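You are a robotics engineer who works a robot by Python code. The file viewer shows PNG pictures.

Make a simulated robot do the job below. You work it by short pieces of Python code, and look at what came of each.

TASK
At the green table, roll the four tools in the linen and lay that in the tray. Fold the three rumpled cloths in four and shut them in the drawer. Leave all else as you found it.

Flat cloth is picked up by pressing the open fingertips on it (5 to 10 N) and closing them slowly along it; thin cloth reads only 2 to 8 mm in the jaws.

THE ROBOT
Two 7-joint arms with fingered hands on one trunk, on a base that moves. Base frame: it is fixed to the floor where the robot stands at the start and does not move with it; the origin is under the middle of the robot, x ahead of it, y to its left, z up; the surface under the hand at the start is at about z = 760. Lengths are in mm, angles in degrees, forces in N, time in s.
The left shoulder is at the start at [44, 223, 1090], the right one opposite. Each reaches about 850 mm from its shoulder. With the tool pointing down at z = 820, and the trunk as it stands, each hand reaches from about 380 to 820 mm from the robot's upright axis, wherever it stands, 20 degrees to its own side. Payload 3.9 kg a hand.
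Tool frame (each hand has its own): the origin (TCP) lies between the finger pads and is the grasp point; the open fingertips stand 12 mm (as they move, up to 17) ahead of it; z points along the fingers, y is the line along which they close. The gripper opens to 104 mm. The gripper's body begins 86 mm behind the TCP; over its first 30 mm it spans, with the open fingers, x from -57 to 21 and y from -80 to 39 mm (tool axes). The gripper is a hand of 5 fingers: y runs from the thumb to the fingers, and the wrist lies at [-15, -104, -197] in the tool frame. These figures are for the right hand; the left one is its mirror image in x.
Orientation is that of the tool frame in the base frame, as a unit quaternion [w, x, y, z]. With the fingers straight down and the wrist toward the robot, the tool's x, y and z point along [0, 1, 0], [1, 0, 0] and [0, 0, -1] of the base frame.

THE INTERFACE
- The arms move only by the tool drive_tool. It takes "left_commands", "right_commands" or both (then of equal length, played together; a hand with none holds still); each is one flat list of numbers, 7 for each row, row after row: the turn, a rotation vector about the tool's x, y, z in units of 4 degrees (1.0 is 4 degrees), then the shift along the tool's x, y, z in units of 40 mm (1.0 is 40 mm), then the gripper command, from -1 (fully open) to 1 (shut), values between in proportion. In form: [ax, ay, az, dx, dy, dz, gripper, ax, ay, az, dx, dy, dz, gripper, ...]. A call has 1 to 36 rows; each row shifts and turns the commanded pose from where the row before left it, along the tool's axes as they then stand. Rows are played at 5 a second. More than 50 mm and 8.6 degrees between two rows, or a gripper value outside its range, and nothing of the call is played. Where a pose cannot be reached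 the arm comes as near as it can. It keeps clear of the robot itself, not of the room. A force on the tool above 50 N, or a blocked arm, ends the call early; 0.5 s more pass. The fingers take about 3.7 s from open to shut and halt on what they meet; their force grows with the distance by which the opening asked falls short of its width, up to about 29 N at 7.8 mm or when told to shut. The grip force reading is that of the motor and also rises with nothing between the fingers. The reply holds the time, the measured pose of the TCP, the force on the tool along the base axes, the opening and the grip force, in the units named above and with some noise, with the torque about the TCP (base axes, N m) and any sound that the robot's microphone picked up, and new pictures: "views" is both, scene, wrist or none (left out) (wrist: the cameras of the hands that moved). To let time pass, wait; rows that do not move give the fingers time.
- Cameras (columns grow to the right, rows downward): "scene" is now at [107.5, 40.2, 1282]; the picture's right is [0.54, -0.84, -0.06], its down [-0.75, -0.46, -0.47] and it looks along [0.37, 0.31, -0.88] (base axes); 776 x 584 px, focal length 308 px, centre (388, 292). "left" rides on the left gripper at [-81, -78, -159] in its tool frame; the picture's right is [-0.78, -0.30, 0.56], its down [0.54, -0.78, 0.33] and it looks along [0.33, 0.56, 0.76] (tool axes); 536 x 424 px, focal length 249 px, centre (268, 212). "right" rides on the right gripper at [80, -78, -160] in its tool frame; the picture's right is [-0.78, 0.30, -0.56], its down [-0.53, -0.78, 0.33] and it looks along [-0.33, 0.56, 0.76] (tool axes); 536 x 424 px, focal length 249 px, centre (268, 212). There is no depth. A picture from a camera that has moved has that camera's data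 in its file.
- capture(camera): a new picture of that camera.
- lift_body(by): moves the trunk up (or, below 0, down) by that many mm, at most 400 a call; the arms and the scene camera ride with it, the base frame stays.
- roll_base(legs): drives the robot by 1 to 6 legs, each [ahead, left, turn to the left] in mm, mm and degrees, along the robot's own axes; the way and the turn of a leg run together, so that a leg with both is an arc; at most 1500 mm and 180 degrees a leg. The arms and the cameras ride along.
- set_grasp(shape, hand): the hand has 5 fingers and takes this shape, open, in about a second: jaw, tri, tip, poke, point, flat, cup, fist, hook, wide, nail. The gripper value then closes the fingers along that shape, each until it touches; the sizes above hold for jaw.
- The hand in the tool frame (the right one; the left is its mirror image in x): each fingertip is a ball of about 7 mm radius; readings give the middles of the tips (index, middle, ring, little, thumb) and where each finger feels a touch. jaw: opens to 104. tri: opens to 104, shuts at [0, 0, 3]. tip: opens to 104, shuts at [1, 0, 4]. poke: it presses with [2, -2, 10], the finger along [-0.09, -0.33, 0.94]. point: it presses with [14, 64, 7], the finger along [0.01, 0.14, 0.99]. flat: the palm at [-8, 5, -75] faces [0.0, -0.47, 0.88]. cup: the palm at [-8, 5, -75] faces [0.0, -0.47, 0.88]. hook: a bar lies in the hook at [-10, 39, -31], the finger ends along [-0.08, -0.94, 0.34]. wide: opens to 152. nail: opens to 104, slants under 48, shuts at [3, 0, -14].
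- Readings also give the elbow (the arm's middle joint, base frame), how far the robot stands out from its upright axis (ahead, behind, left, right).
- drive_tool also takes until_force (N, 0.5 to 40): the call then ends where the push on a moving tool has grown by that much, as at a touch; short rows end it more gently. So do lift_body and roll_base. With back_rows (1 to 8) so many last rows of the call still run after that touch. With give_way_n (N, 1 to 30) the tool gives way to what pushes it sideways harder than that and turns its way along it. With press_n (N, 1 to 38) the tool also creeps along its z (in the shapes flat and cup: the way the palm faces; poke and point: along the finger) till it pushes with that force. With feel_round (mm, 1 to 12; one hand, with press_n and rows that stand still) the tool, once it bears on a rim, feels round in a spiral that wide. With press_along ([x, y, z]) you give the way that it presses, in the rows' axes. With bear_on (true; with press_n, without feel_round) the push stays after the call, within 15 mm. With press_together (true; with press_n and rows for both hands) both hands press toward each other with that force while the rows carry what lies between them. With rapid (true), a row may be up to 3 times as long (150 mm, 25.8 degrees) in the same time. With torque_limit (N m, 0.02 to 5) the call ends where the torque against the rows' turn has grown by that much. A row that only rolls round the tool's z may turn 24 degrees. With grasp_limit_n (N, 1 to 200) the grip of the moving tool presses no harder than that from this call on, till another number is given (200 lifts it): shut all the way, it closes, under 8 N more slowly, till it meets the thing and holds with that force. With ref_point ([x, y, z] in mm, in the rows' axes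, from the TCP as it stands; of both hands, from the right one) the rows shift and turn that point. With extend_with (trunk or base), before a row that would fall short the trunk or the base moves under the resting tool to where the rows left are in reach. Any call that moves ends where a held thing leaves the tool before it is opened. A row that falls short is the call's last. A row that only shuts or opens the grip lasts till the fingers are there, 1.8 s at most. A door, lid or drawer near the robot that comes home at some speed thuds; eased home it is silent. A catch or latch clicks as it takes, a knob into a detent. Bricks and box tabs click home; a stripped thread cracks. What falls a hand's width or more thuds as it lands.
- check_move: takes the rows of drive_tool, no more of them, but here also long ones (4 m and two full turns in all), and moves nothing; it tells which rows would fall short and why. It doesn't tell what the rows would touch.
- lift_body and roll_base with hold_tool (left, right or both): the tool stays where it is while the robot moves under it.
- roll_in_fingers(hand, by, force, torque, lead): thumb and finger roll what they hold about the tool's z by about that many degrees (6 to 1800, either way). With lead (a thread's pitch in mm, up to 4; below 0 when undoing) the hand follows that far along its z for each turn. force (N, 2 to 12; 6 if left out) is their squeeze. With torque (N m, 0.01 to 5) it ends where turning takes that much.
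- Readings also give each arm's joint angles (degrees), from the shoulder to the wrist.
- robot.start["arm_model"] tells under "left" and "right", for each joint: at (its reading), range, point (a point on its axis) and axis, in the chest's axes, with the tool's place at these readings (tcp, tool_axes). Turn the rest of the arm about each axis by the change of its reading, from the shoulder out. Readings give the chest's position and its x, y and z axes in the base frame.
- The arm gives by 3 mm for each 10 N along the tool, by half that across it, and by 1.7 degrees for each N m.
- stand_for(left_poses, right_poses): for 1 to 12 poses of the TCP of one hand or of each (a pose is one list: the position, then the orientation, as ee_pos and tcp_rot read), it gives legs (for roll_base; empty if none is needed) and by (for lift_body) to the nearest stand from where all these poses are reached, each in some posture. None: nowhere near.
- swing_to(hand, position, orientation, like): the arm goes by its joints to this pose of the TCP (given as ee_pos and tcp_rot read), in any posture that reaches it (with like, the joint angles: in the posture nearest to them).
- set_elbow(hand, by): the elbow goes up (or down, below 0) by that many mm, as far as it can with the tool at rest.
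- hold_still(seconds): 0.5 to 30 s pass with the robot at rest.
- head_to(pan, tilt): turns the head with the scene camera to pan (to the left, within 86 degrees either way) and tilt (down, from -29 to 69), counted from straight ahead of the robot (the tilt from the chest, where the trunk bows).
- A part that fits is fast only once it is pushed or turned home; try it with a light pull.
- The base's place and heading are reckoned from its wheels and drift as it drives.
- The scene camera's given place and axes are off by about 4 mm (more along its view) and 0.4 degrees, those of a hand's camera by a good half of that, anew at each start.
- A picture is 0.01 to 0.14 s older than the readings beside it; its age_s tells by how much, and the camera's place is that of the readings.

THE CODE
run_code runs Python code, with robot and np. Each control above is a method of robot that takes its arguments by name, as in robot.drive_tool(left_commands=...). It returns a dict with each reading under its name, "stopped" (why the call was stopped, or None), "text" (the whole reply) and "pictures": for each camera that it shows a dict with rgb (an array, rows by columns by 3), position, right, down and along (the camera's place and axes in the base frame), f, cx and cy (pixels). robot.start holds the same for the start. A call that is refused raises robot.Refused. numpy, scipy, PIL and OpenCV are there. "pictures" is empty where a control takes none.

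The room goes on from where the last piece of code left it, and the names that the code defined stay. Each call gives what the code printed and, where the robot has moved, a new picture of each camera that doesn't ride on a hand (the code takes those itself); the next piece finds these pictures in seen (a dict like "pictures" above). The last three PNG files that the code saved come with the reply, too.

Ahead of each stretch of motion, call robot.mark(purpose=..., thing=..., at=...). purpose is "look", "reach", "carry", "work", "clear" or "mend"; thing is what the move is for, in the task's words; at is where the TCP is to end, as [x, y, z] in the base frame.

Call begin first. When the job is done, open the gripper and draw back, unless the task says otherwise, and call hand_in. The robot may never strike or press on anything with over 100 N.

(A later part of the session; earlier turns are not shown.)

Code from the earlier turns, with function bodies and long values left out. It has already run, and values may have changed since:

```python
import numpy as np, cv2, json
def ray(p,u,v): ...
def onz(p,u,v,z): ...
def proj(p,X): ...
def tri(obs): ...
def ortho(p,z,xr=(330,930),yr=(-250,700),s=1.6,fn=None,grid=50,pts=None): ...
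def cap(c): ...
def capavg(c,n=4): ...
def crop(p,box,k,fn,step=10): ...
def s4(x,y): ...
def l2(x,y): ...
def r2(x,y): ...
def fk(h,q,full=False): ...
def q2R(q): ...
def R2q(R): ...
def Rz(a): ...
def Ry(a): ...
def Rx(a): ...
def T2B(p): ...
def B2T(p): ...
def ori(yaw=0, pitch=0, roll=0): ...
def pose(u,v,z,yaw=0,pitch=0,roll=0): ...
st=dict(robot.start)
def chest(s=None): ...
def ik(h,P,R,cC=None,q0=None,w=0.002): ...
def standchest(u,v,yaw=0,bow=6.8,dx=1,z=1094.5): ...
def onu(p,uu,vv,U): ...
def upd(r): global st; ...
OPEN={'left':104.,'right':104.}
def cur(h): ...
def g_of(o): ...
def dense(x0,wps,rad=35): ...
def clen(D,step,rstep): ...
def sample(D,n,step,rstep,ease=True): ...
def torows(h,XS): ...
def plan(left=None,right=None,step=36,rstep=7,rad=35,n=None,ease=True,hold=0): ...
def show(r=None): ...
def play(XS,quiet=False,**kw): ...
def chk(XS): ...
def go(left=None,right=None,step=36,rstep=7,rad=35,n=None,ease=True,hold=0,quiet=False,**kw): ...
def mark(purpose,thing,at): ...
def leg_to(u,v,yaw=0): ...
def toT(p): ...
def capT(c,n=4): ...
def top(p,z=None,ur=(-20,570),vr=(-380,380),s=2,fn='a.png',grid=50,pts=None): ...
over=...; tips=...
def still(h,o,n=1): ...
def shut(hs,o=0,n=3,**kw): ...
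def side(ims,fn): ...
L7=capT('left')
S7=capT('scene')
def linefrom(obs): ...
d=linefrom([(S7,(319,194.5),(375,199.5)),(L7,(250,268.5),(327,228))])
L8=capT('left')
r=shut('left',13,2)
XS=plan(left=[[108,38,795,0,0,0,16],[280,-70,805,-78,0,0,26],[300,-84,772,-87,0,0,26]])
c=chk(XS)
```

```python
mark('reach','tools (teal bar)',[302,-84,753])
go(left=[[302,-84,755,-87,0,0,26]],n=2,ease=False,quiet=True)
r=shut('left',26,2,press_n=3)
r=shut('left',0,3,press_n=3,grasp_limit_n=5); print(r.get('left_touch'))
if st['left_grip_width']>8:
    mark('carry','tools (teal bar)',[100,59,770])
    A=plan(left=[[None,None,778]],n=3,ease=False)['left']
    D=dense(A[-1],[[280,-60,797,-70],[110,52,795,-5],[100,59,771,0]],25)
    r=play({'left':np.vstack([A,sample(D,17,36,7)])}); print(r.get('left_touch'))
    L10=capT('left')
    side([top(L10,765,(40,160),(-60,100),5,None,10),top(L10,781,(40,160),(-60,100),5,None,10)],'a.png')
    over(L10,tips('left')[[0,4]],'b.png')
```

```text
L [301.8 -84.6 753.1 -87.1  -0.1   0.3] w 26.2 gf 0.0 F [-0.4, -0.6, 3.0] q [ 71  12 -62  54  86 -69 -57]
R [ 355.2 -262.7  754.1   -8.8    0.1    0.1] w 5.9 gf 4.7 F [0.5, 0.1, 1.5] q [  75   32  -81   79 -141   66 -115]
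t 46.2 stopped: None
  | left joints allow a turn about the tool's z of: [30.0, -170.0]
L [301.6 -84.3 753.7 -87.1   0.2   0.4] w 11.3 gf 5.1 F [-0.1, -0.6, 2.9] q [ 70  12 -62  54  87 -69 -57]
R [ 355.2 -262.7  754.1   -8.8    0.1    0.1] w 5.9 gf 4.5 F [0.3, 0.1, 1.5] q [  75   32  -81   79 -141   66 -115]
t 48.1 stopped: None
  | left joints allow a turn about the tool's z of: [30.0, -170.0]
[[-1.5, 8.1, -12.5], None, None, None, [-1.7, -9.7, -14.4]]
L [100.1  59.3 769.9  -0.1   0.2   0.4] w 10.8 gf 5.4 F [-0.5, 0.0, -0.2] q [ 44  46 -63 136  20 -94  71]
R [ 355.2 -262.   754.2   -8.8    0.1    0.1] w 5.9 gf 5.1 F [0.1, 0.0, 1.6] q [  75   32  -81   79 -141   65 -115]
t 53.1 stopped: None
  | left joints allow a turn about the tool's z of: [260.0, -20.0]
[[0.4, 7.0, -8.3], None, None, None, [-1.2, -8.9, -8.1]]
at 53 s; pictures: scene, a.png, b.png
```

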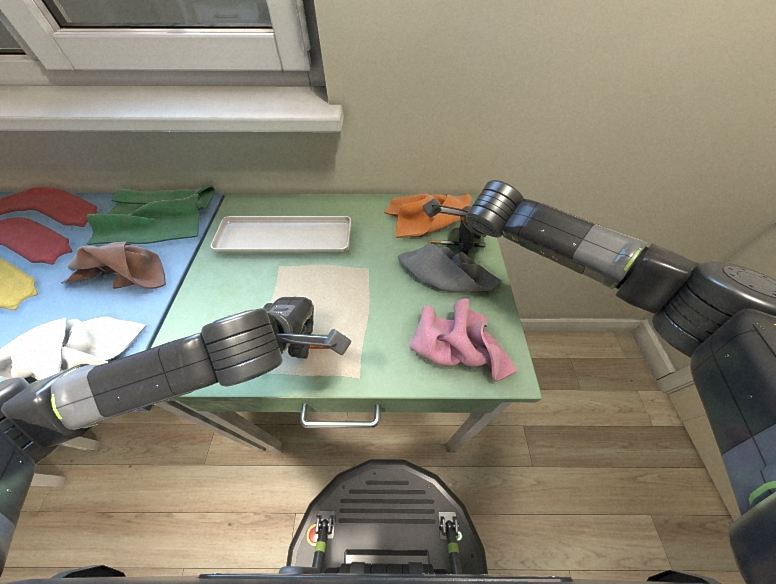

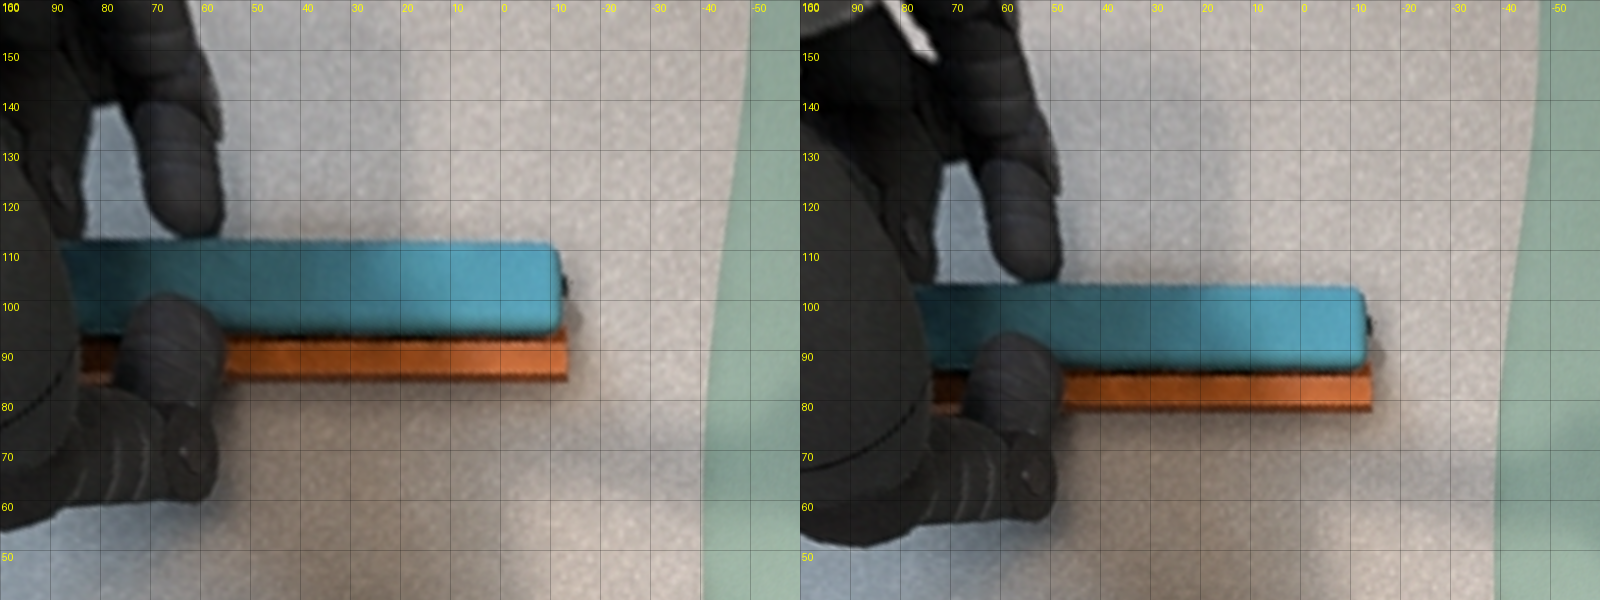

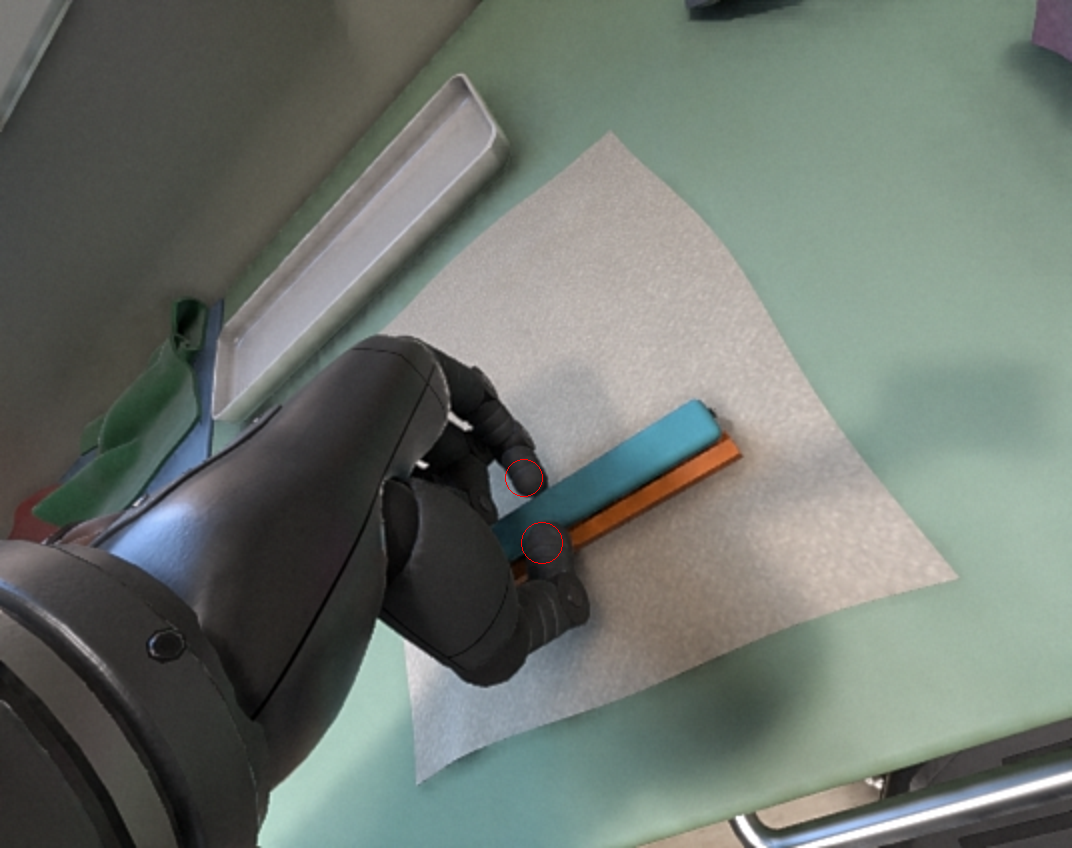

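```python
go(left=[[100.3,59,766.5,0]],n=2,ease=False,quiet=True)
r=shut('left',19,2)
mark('carry','tools (brush)',[113,52,765])
A=plan(right=[[None,None,778]],n=3,ease=False)['right']
D=dense(A[-1],[[352,-258,815,-6],[320,-225,835,-2]],20)
XR=np.vstack([A,sample(D,5,36,7)])
XL=plan(left=[[101,59,800,0,0,0,22],[150,65,825,-22,0,0,40]],n=8)['left']
r=play({'left':XL,'right':XR}); print(r.get('right_touch'))
lg=leg_to(-385,50); print(lg)
r=upd(robot.roll_base(legs=[lg])); show(r); print(B2T(st['robot x, y, heading'][:2]+[0]),st['robot x, y, heading'])
S11=capT('scene'); R11=capT('right')
top(S11,760,fn='a.png'); over(R11,tips('right')[[0,4]],'b.png')
```

```text
L [100.5  59.6 766.4  -0.1   0.2   0.4] w 19.2 gf 0.1 F [-0.2, -0.2, -0.1] q [ 44  46 -63 136  19 -93  71]
R [ 355.1 -262.1  754.2   -8.8    0.1   -0.1] w 5.9 gf 5.0 F [0.2, 0.0, 1.5] q [  75   32  -81   79 -141   65 -115]
t 55.4 stopped: None
  | left joints allow a turn about the tool's z of: [260.0, -30.0]
L [150.2  65.1 825.6 -21.8  -0.3   0.2] w 40.5 gf 0.1 F [-0.2, 0.0, -0.2] q [ 54  51 -54 129  44 -79  44]
R [ 320.  -225.2  834.2   -2.1    0.3   -0.1] w 5.4 gf 4.6 F [0.2, -0.2, -0.4] q [  82   34  -79   93 -135   74 -117]
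t 57.5 stopped: None
  | left joints allow a turn about the tool's z of: [220.0, -110.0] | right joints allow a turn about the tool's z of: [110.0, -40.0]
[[2.6, 2.7, -9.5], None, None, None, [1.7, -6.8, -12.2]]
[-99.4, 138.4, -0.2]
L [ 51.6 201.9 825.1 -22.    0.1   0.1] w 40.5 gf 0.1 F [-0.2, -0.1, -0.1] q [ 54  51 -54 129  44 -79  44]
R [221.2 -88.2 834.1  -2.2   0.2  -0.1] w 5.4 gf 4.9 F [-0.2, -0.2, -0.7] q [  82   34  -79   93 -135   74 -117]
t 59.6 stopped: None
[-383.42932115   47.5671702     0.        ] [58.2, 390.8, -14.2]
at 60 s; pictures: scene, a.png, b.png
```

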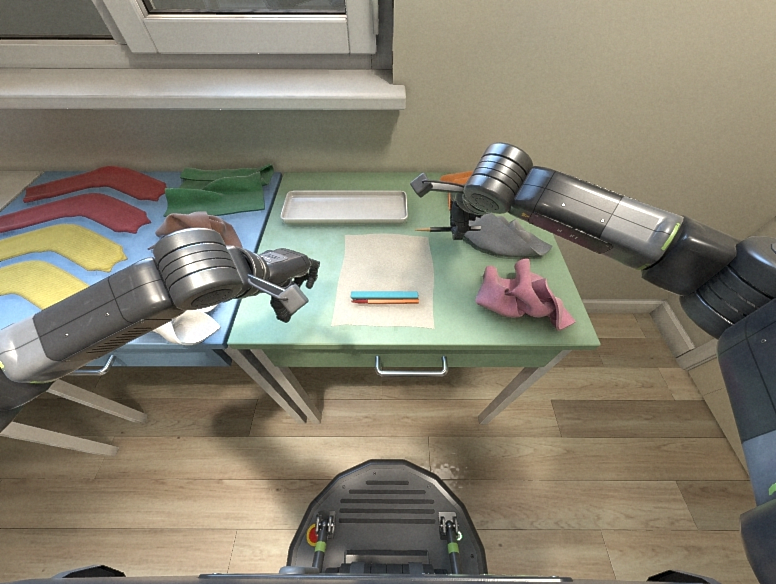

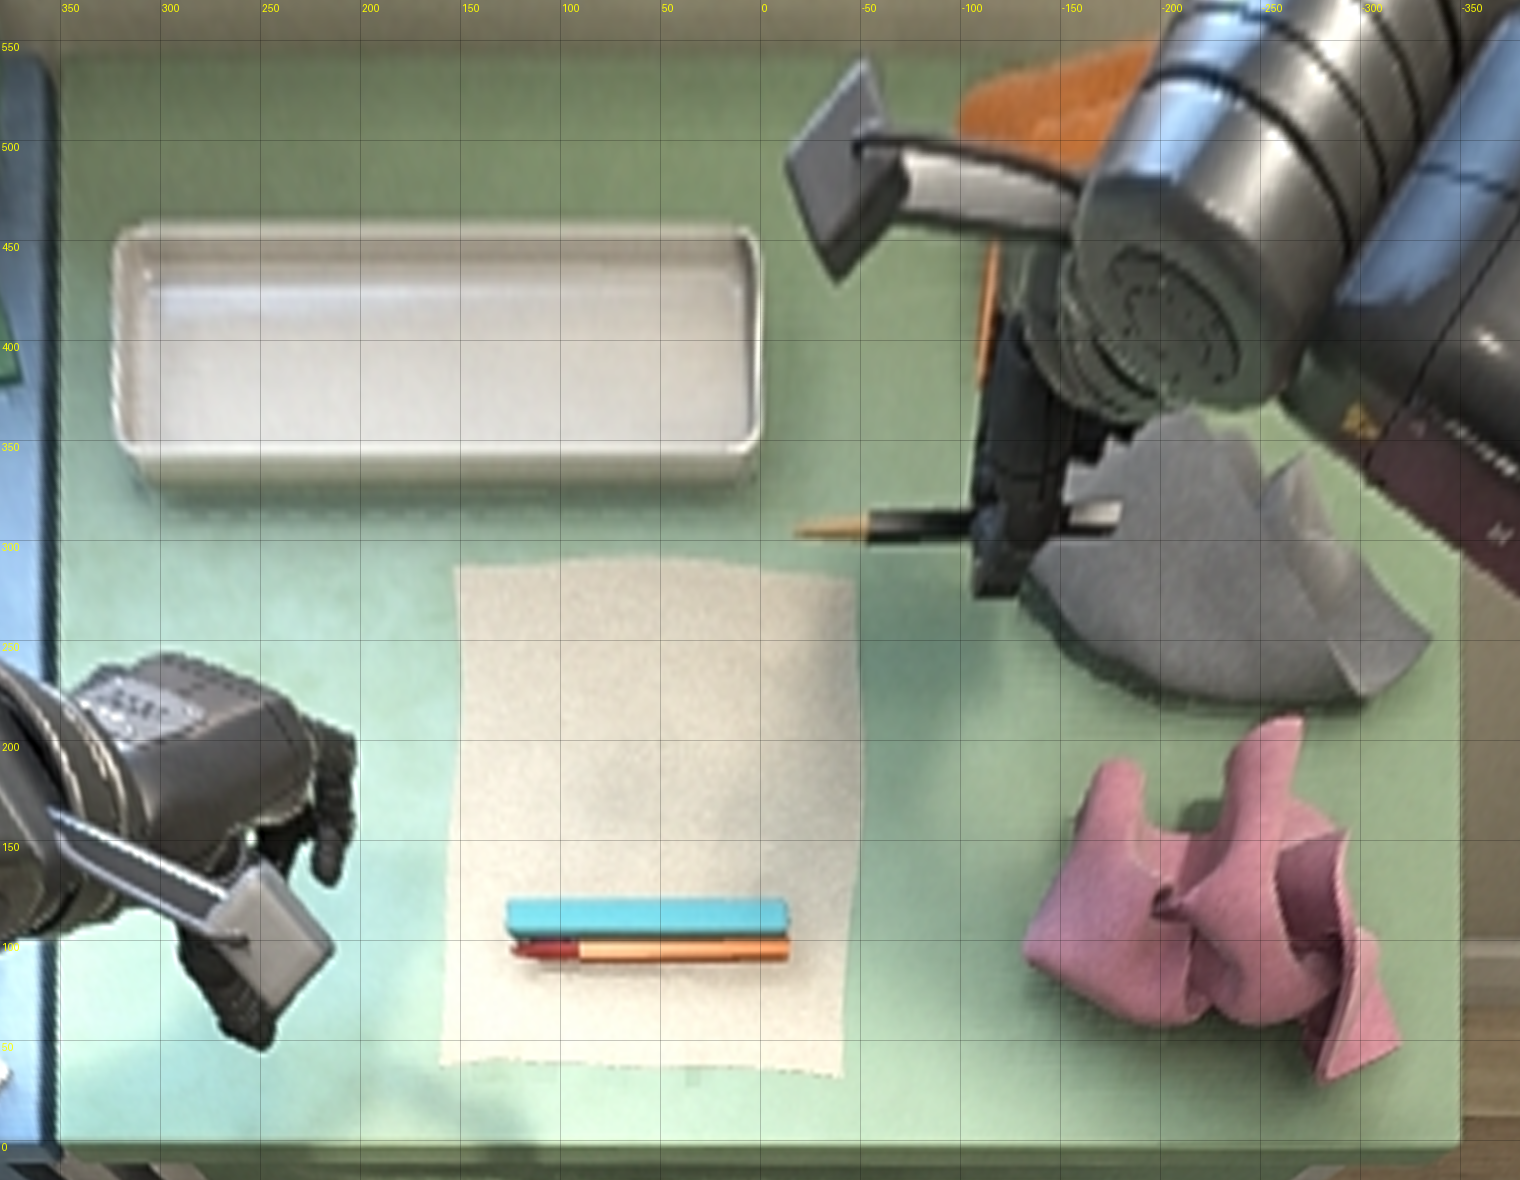

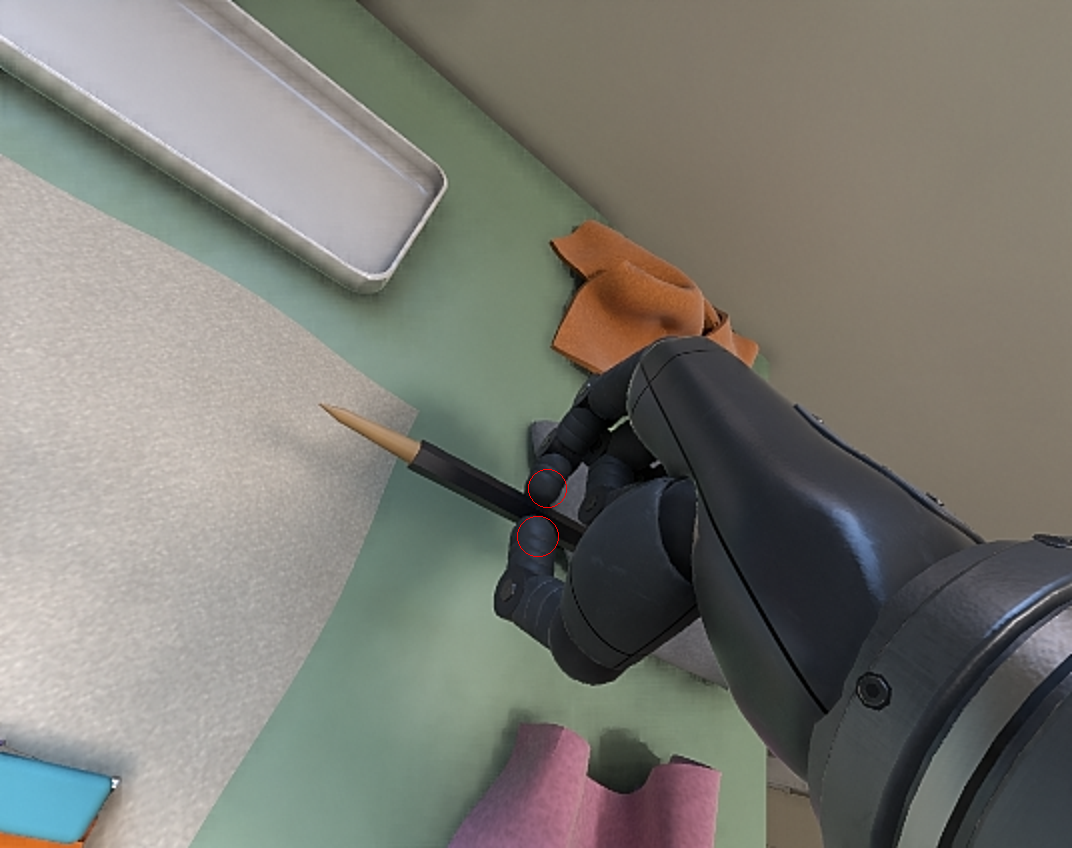

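```python
show()
S11=capT('scene'); R11=capT('right'); L11=capT('left')
for z in (843,846): print(onz(S11,416,229.5,z),onz(S11,481,228,z),onz(R11,160,202.5,z),onz(R11,287,266,z))
side([top(S11,766,(20,160),(-60,180),4,None,10),top(L11,766,(20,160),(-60,180),4,None,10)],'a.png')
over(L11,[], 'b.png')
```

```text
L [ 51.6 201.9 825.1 -22.    0.1   0.1] w 40.5 gf 0.1 F [-0.2, -0.1, -0.1] q [ 54  51 -54 129  44 -79  44]
R [221.2 -88.2 834.1  -2.2   0.2  -0.1] w 5.4 gf 4.9 F [-0.2, -0.2, -0.7] q [  82   34  -79   93 -135   74 -117]
[218.19266015  -8.71141975 843.        ] [ 222.80663196 -143.90476872  843.        ] [216.05961072  -3.35132786 843.        ] [ 220.96041021 -103.77463594  843.        ]
[215.01525948  -8.32597427 846.        ] [ 219.59823729 -142.61117266  846.        ] [214.66103648  -3.36399845 846.        ] [ 219.4635579  -101.77347015  846.        ]
at 60 s; pictures: a.png, b.png
```

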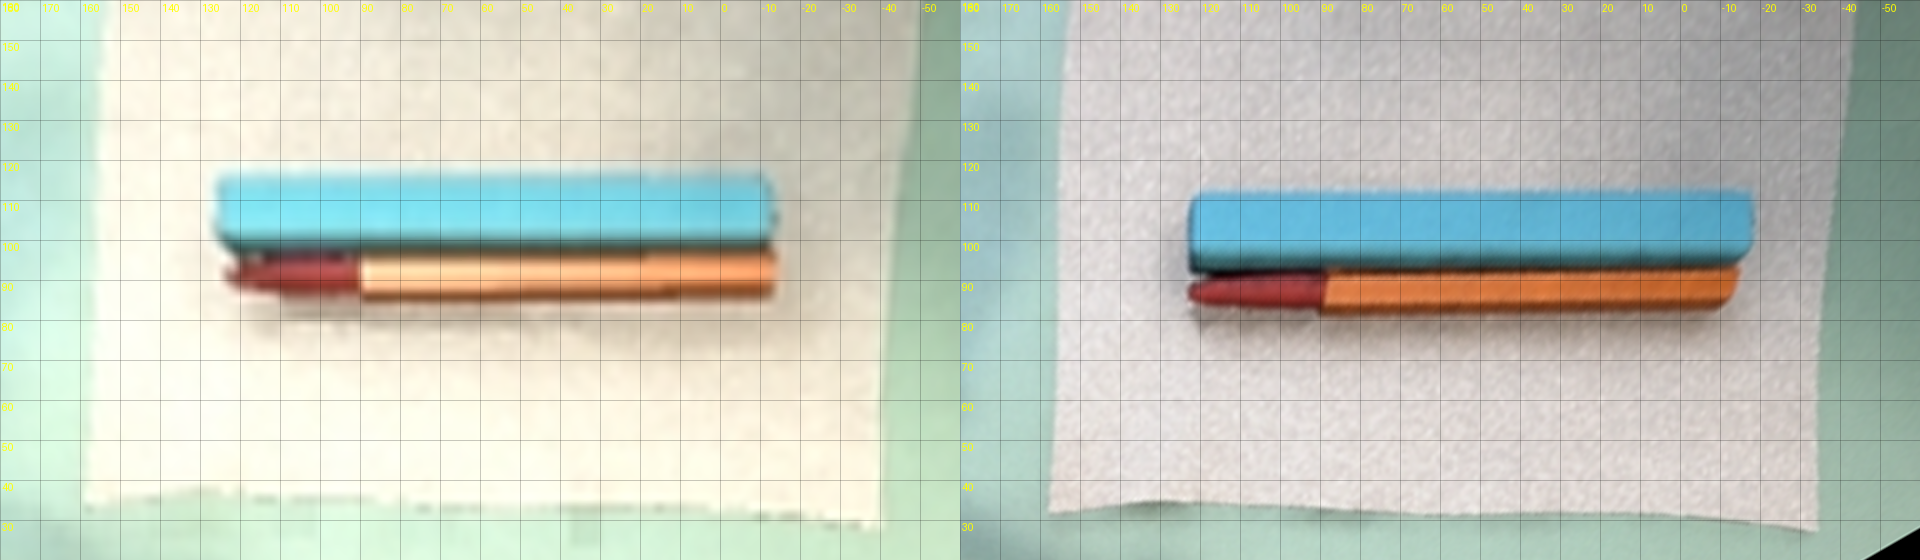

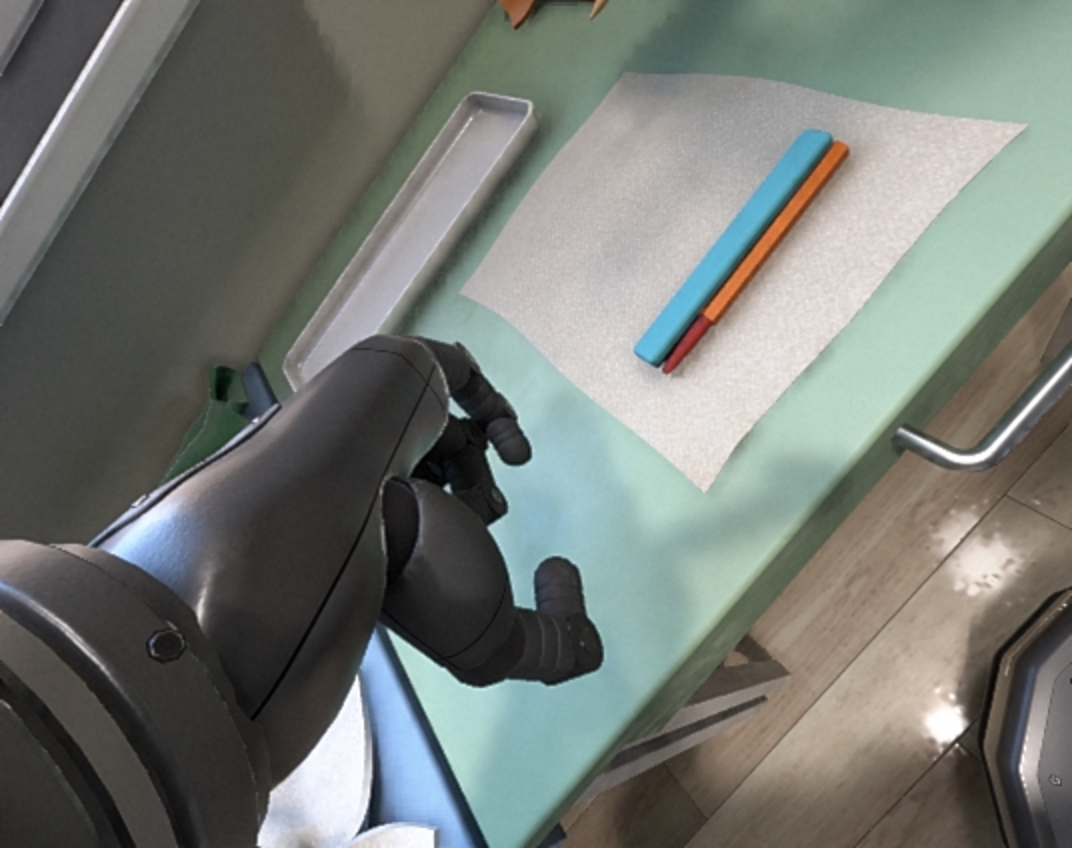

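```python
mark('carry','tools (brush)',[116,42,770])
XS=plan(right=[[135,30,812,-4.5,-12,0],[116,42,790,-4.5,-15],[116,42,772,-4.5,-15]],step=30)
c=chk(XS)
if 'fall short' not in c['text']:
    r=play(XS); print(r.get('right_touch'))
    R12=capT('right'); L12=capT('left')
    side([top(R12,767,(40,160),(0,160),5,None,10),top(R12,783,(40,160),(0,160),5,None,10)],'a.png')
    side([over(R12,tips('right')[[0,4]],None,2,(100,100,400,380)),over(L12,tips('right')[[0,4]],None,3,(250,0,536,250))],'b.png')
```

```text
check: every row is in reach
right fingertips at the last pose, as now bent (base frame): [[552.0, 261.0, 784.0], [549.0, 249.0, 828.0], [542.0, 234.0, 836.0], [540.0, 222.0, 841.0], [534.0, 265.0, 791.0]]
L [ 51.5 202.3 825.2 -22.    0.1   0.1] w 40.5 gf 0.2 F [-0.3, -0.2, -0.1] q [ 54  51 -54 129  44 -79  44]
R [116.   41.5 772.9  -4.2 -14.8   0.3] w 5.4 gf 5.3 F [0.2, 0.5, -0.3] q [  77   18  -83   93 -130   87 -102]
t 62.5 stopped: None
  | right joints allow a turn about the tool's z of: [100.0, -50.0]
[[1.8, 3.1, -9.4], None, None, None, [2.1, -7.0, -11.8]]
at 63 s; pictures: scene, a.png, b.png
```

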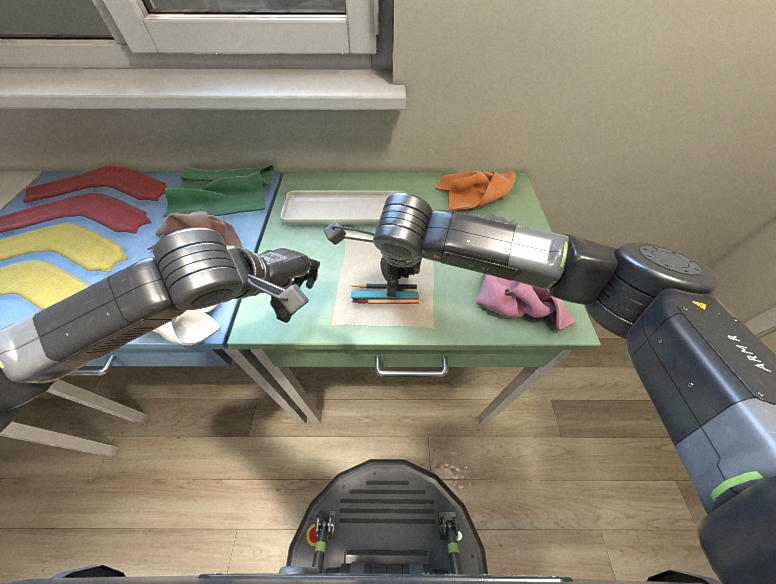

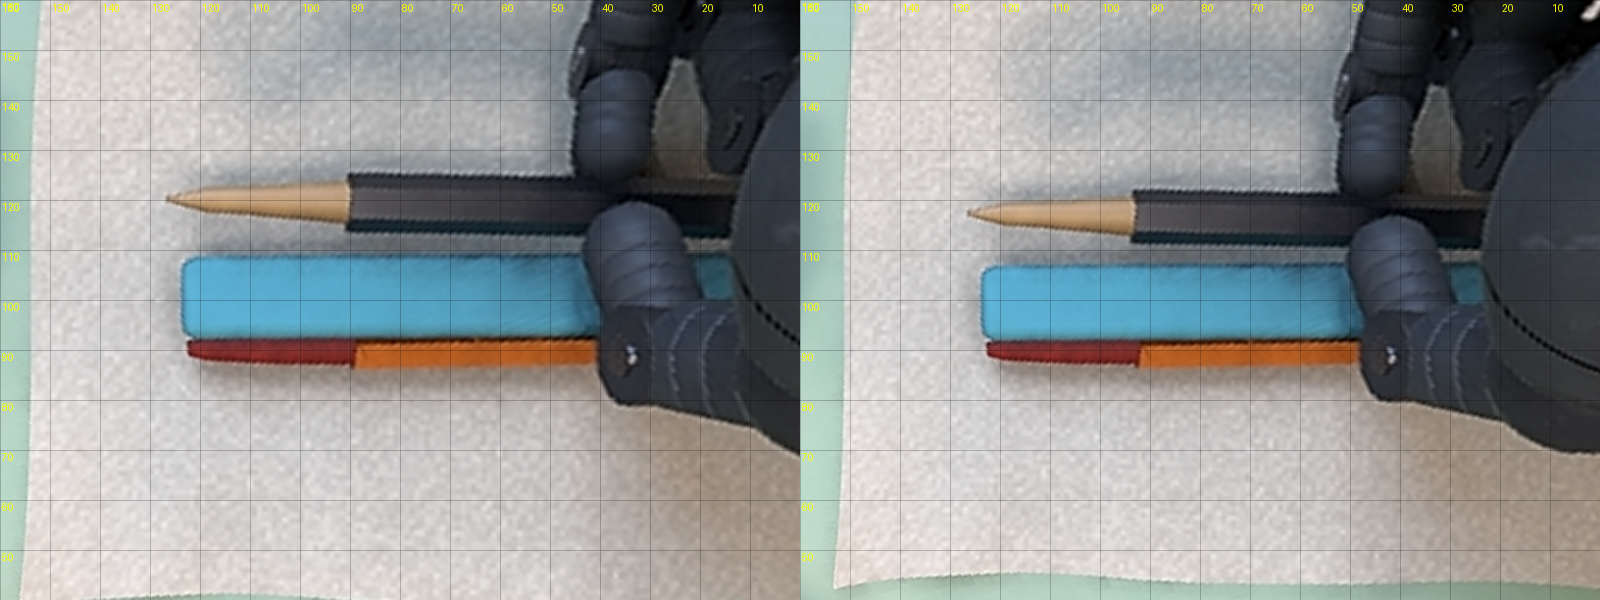

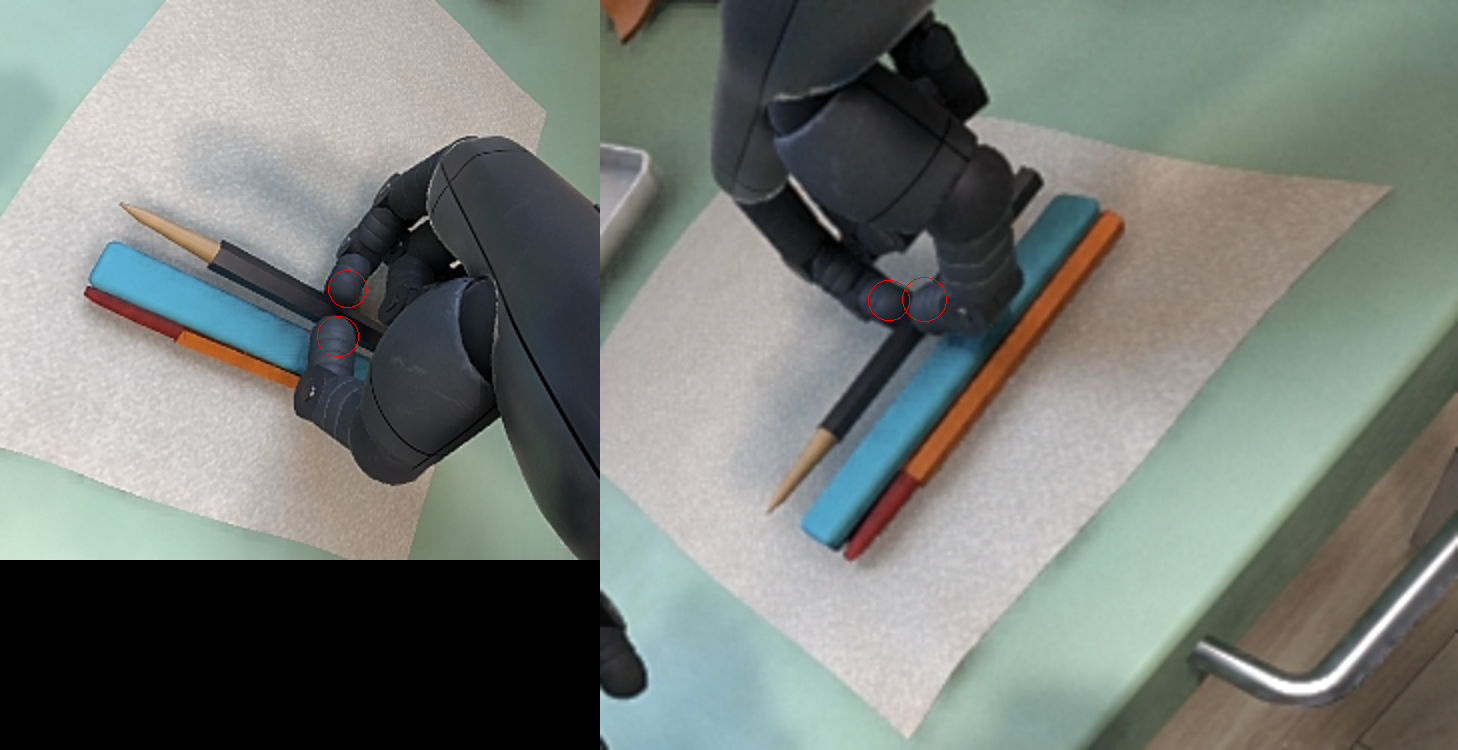

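```python
go(right=[[116,40,768.5,-3.5,-15]],n=2,ease=False,quiet=True)
r=shut('right',13,2)
mark('reach','linen (near edge)',[57,-14,775])
r=go(right=[[117,39,795,-2,-13,0,20],[95,0,825,15,-3,0,34]])
upd(robot.set_grasp(shape='jaw',hand='right')); upd(robot.set_grasp(shape='jaw',hand='left')); OPEN['left']=OPEN['right']=104
show()
S13=capT('scene'); L13=capT('left'); R13=capT('right')
side([top(L13,763,(10,170),(-60,180),4,None,10),top(R13,763,(10,170),(-60,180),4,None,10)],'a.png')
over(L13,[],'b.png')
```

```text
L [ 51.5 202.3 825.2 -22.    0.1   0.1] w 40.5 gf 0.1 F [-0.3, -0.1, -0.1] q [ 54  51 -54 129  44 -79  44]
R [115.9  39.2 768.6  -3.8 -14.9   0.2] w 13.8 gf 0.1 F [-0.2, 0.4, -0.3] q [  77   18  -83   93 -130   86 -102]
t 64.8 stopped: None
  | right joints allow a turn about the tool's z of: [100.0, -50.0]
L [ 51.6 202.1 825.1 -22.    0.1   0.1] w 40.5 gf 0.1 F [-0.2, 0.0, -0.2] q [ 54  51 -54 129  44 -79  44]
R [ 95.5   0.2 825.4  15.1  -3.2  -0.2] w 32.7 gf 0.2 F [0.0, 0.1, -0.4] q [  80   32  -82  114 -134   80 -114]
t 66.6 stopped: None
  | right joints allow a turn about the tool's z of: [310.0, -40.0]
L [ 51.6 202.  825.2 -22.    0.1   0.1] w 96.9 gf 0.1 F [-0.3, -0.1, -0.3] q [ 54  51 -54 129  44 -79  44]
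R [ 95.3  -0.3 825.2  15.   -3.2  -0.2] w 102.9 gf 0.3 F [-0.1, 0.2, -0.4] q [  80   32  -82  114 -134   80 -114]
at 68 s; pictures: scene, a.png, b.png
```

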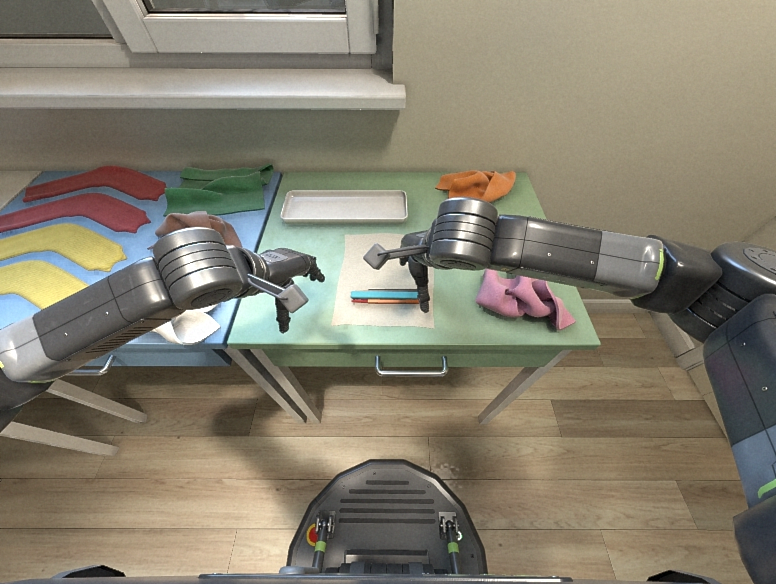

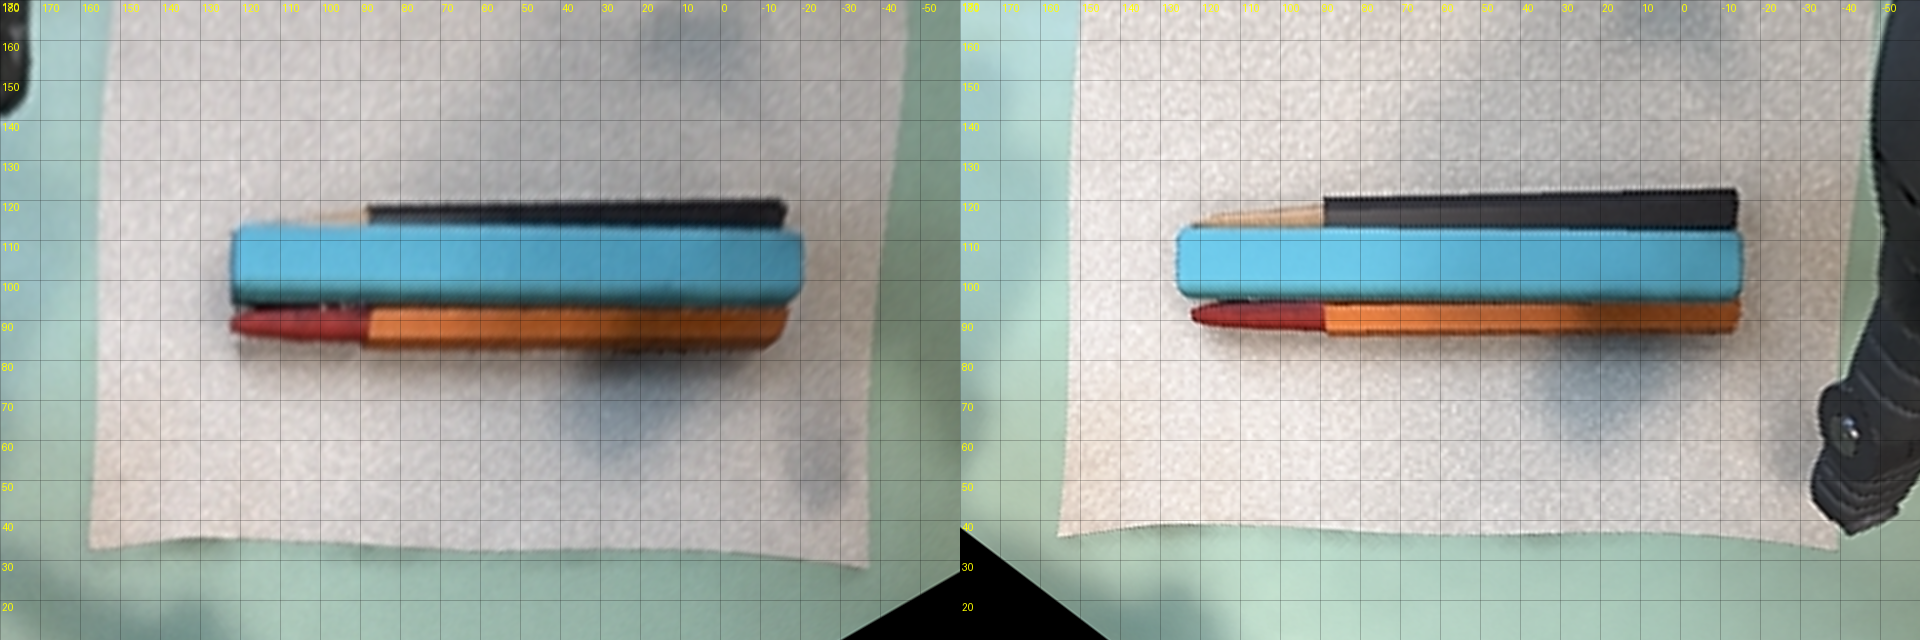

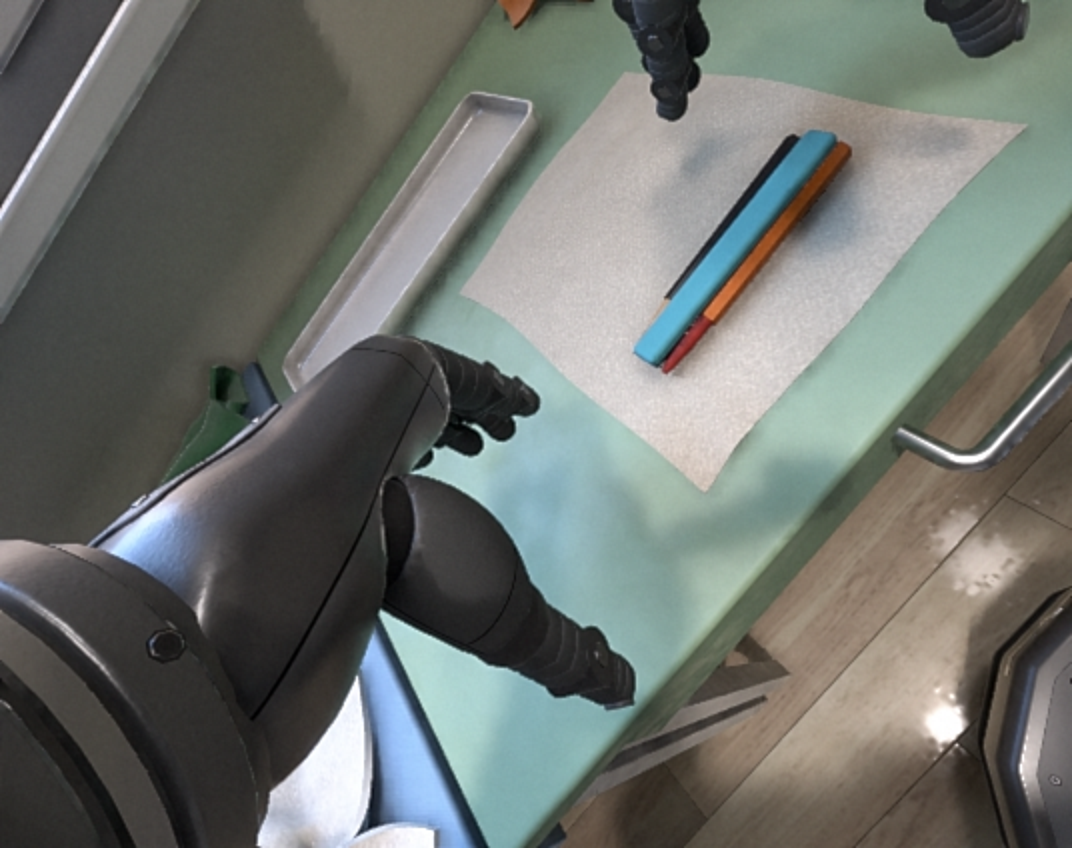

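```python
ZT=760.
mark('reach','linen (near edge)',[57,-12,775])
XS=plan(left=[[58,140,815,-25,0,0,45],[58,129,783,-25,0,0,26]],right=[[58,-14,815,25,0,0,45],[56,-13,783,25,0,0,26]],n=12,hold=2)
c=chk(XS)
if 'fall short' not in c['text']:
    r=play(XS,grasp_limit_n=200)
    print(st['left_fingertips'],st['right_fingertips']); print(tips('left').round(1),tips('right').round(1))
    L14=capT('left'); R14=capT('right')
    side([top(L14,761,(10,170),(-60,180),4,None,10,pts=np.vstack([tips('left'),tips('right')])),top(R14,761,(10,170),(-60,180),4,None,10,pts=np.vstack([tips('left'),tips('right')]))],'a.png')
```

```text
check: every row is in reach
left fingertips at the last pose, as now bent (base frame): [[546.0, 320.0, 780.0], [557.0, 333.0, 778.0], [565.0, 347.0, 782.0], [573.0, 361.0, 799.0], [460.0, 398.0, 781.0]]
right fingertips at the last pose, as now bent (base frame): [[524.0, 241.0, 779.0], [529.0, 224.0, 778.0], [532.0, 209.0, 782.0], [533.0, 193.0, 801.0], [411.0, 213.0, 780.0]]
L [ 57.5 128.5 782.8 -24.9  -0.3  -0. ] w 25.1 gf 0.1 F [-0.2, -0.2, 0.2] q [ 53  38 -61 123  34 -80  45]
R [ 56.1 -12.6 782.8  25.   -0.1   0.2] w 26.7 gf 0.1 F [0.1, -0.2, -0.6] q [  74   39  -86  122 -143   71 -118]
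t 72.2 stopped: None
  | left joints allow a turn about the tool's z of: [220.0, -50.0] | right joints allow a turn about the tool's z of: [310.0, -40.0]
[[-6.7, 19.8, 3.6], [11.3, 19.0, 3.5], [28.3, 20.2, 0.0], [43.1, 22.2, -11.7], [-0.3, -20.9, 2.8]] [[6.2, 20.5, 3.9], [-10.9, 19.1, 3.2], [-26.8, 21.8, 0.1], [-42.2, 23.8, -12.2], [-0.2, -20.6, 2.9]]
[[ 72.7 114.1 779.1]
 [ 79.5 130.8 779.2]
 [ 87.8 145.7 782.7]
 [ 95.9 158.2 794.4]
 [ 38.4 137.  780.1]] [[ 72.    1.6 778.9]
 [ 78.  -14.4 779.5]
 [ 87.1 -27.7 782.6]
 [ 95.5 -40.8 794.8]
 [ 37.5 -21.5 780. ]]
at 72 s; pictures: scene, a.png
```

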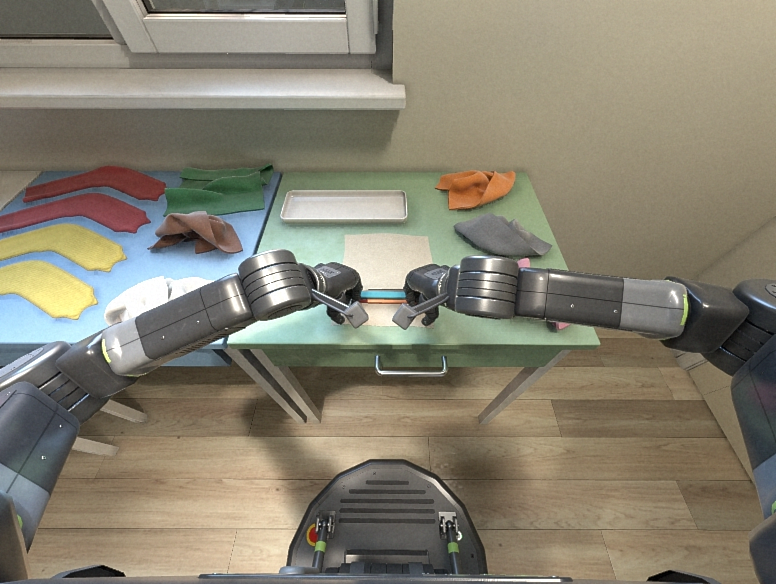

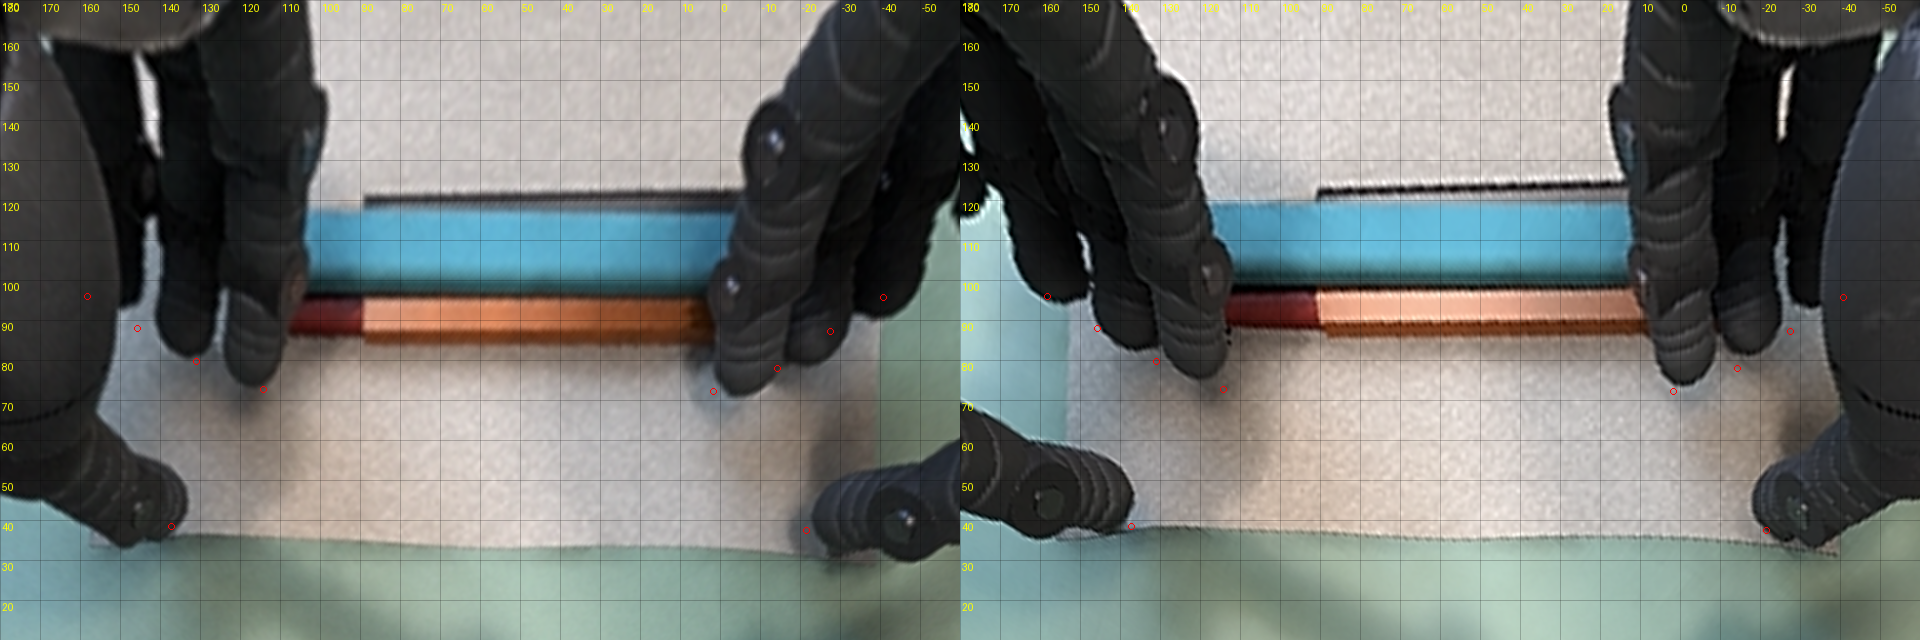

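```python
go(left=[[60,129,772.5,-25,0,0,26]],right=[[56.5,-13,772.5,25,0,0,26]],n=3,ease=False,quiet=True)
r=shut(['left','right'],26,2,press_n=6)
print(r.get('left_touch'),r.get('right_touch'))
def pinch(hs,o0,shift=0.,press=6,nrow=None,hold=3,**kw):
    # close along the cloth; shift>0 keeps the fingers still, <0 the thumb
    if isinstance(hs,str): hs=[hs]
    n=nrow or max(2,int(o0/4.3)); cmd={}
    for h in hs:
        s=shift[h] if isinstance(shift,dict) else shift
        rows=[]
        for i in range(n): rows+=[0,0,0,0,s/n/40,0,g_of(o0*(1-(i+1)/n))]
        cmd[h+'_commands']=rows+still(h,0,hold); OPEN[h]=0
    r=robot.drive_tool(**cmd,press_n=press,**kw); upd(r); show(r)
    for h in hs: print(h,r.get(h+'_touch'))
    return r
mark('work','linen (pinch near edge)',[66,-8,772])
r=pinch(['left','right'],26,shift=10)
L15=capT('left'); R15=capT('right')
side([over(L15,[],None,3,(130,100,480,400)),over(R15,[],None,3,(56,100,406,400))],'a.png')
```

```text
L [ 60.3 129.3 772.3 -24.8   0.4   0.2] w 26.2 gf 0.1 F [-0.5, 0.5, 7.1] q [ 52  38 -62 121  32 -78  45]
R [ 56.5 -12.2 772.5  25.    0.4   0. ] w 26.7 gf 0.1 F [-0.9, -0.9, 7.7] q [  73   39  -87  121 -145   70 -118]
t 74.1 stopped: None
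  | left joints allow a turn about the tool's z of: [220.0, -50.0] | right joints allow a turn about the tool's z of: [310.0, -40.0]
[None, None, None, None, [-4.2, -23.1, 11.7]] [None, [-11.4, 34.7, 2.0], None, None, [3.2, -24.3, 12.1]]
L [ 69.9 125.  772.4 -24.8   0.4   0.1] w 0.0 gf 0.1 F [-0.4, -0.1, 4.5] q [ 52  37 -62 119  32 -77  44]
R [ 65.3  -7.3 771.6  25.2   0.6   0.3] w 5.9 gf 29.1 F [-0.5, -0.9, 2.6] q [  73   38  -86  119 -144   69 -118]
t 76.5 stopped: stopped in row 8 (left hand): the held thing left the tool; the commanded pose is now the measured one
  | left joints allow a turn about the tool's z of: [210.0, -50.0] | right joints allow a turn about the tool's z of: [310.0, -40.0] | stopped in row 8 (left hand): the held thing left the tool; the commanded pose is now the measured one
left None
right None
at 81 s; pictures: scene
```

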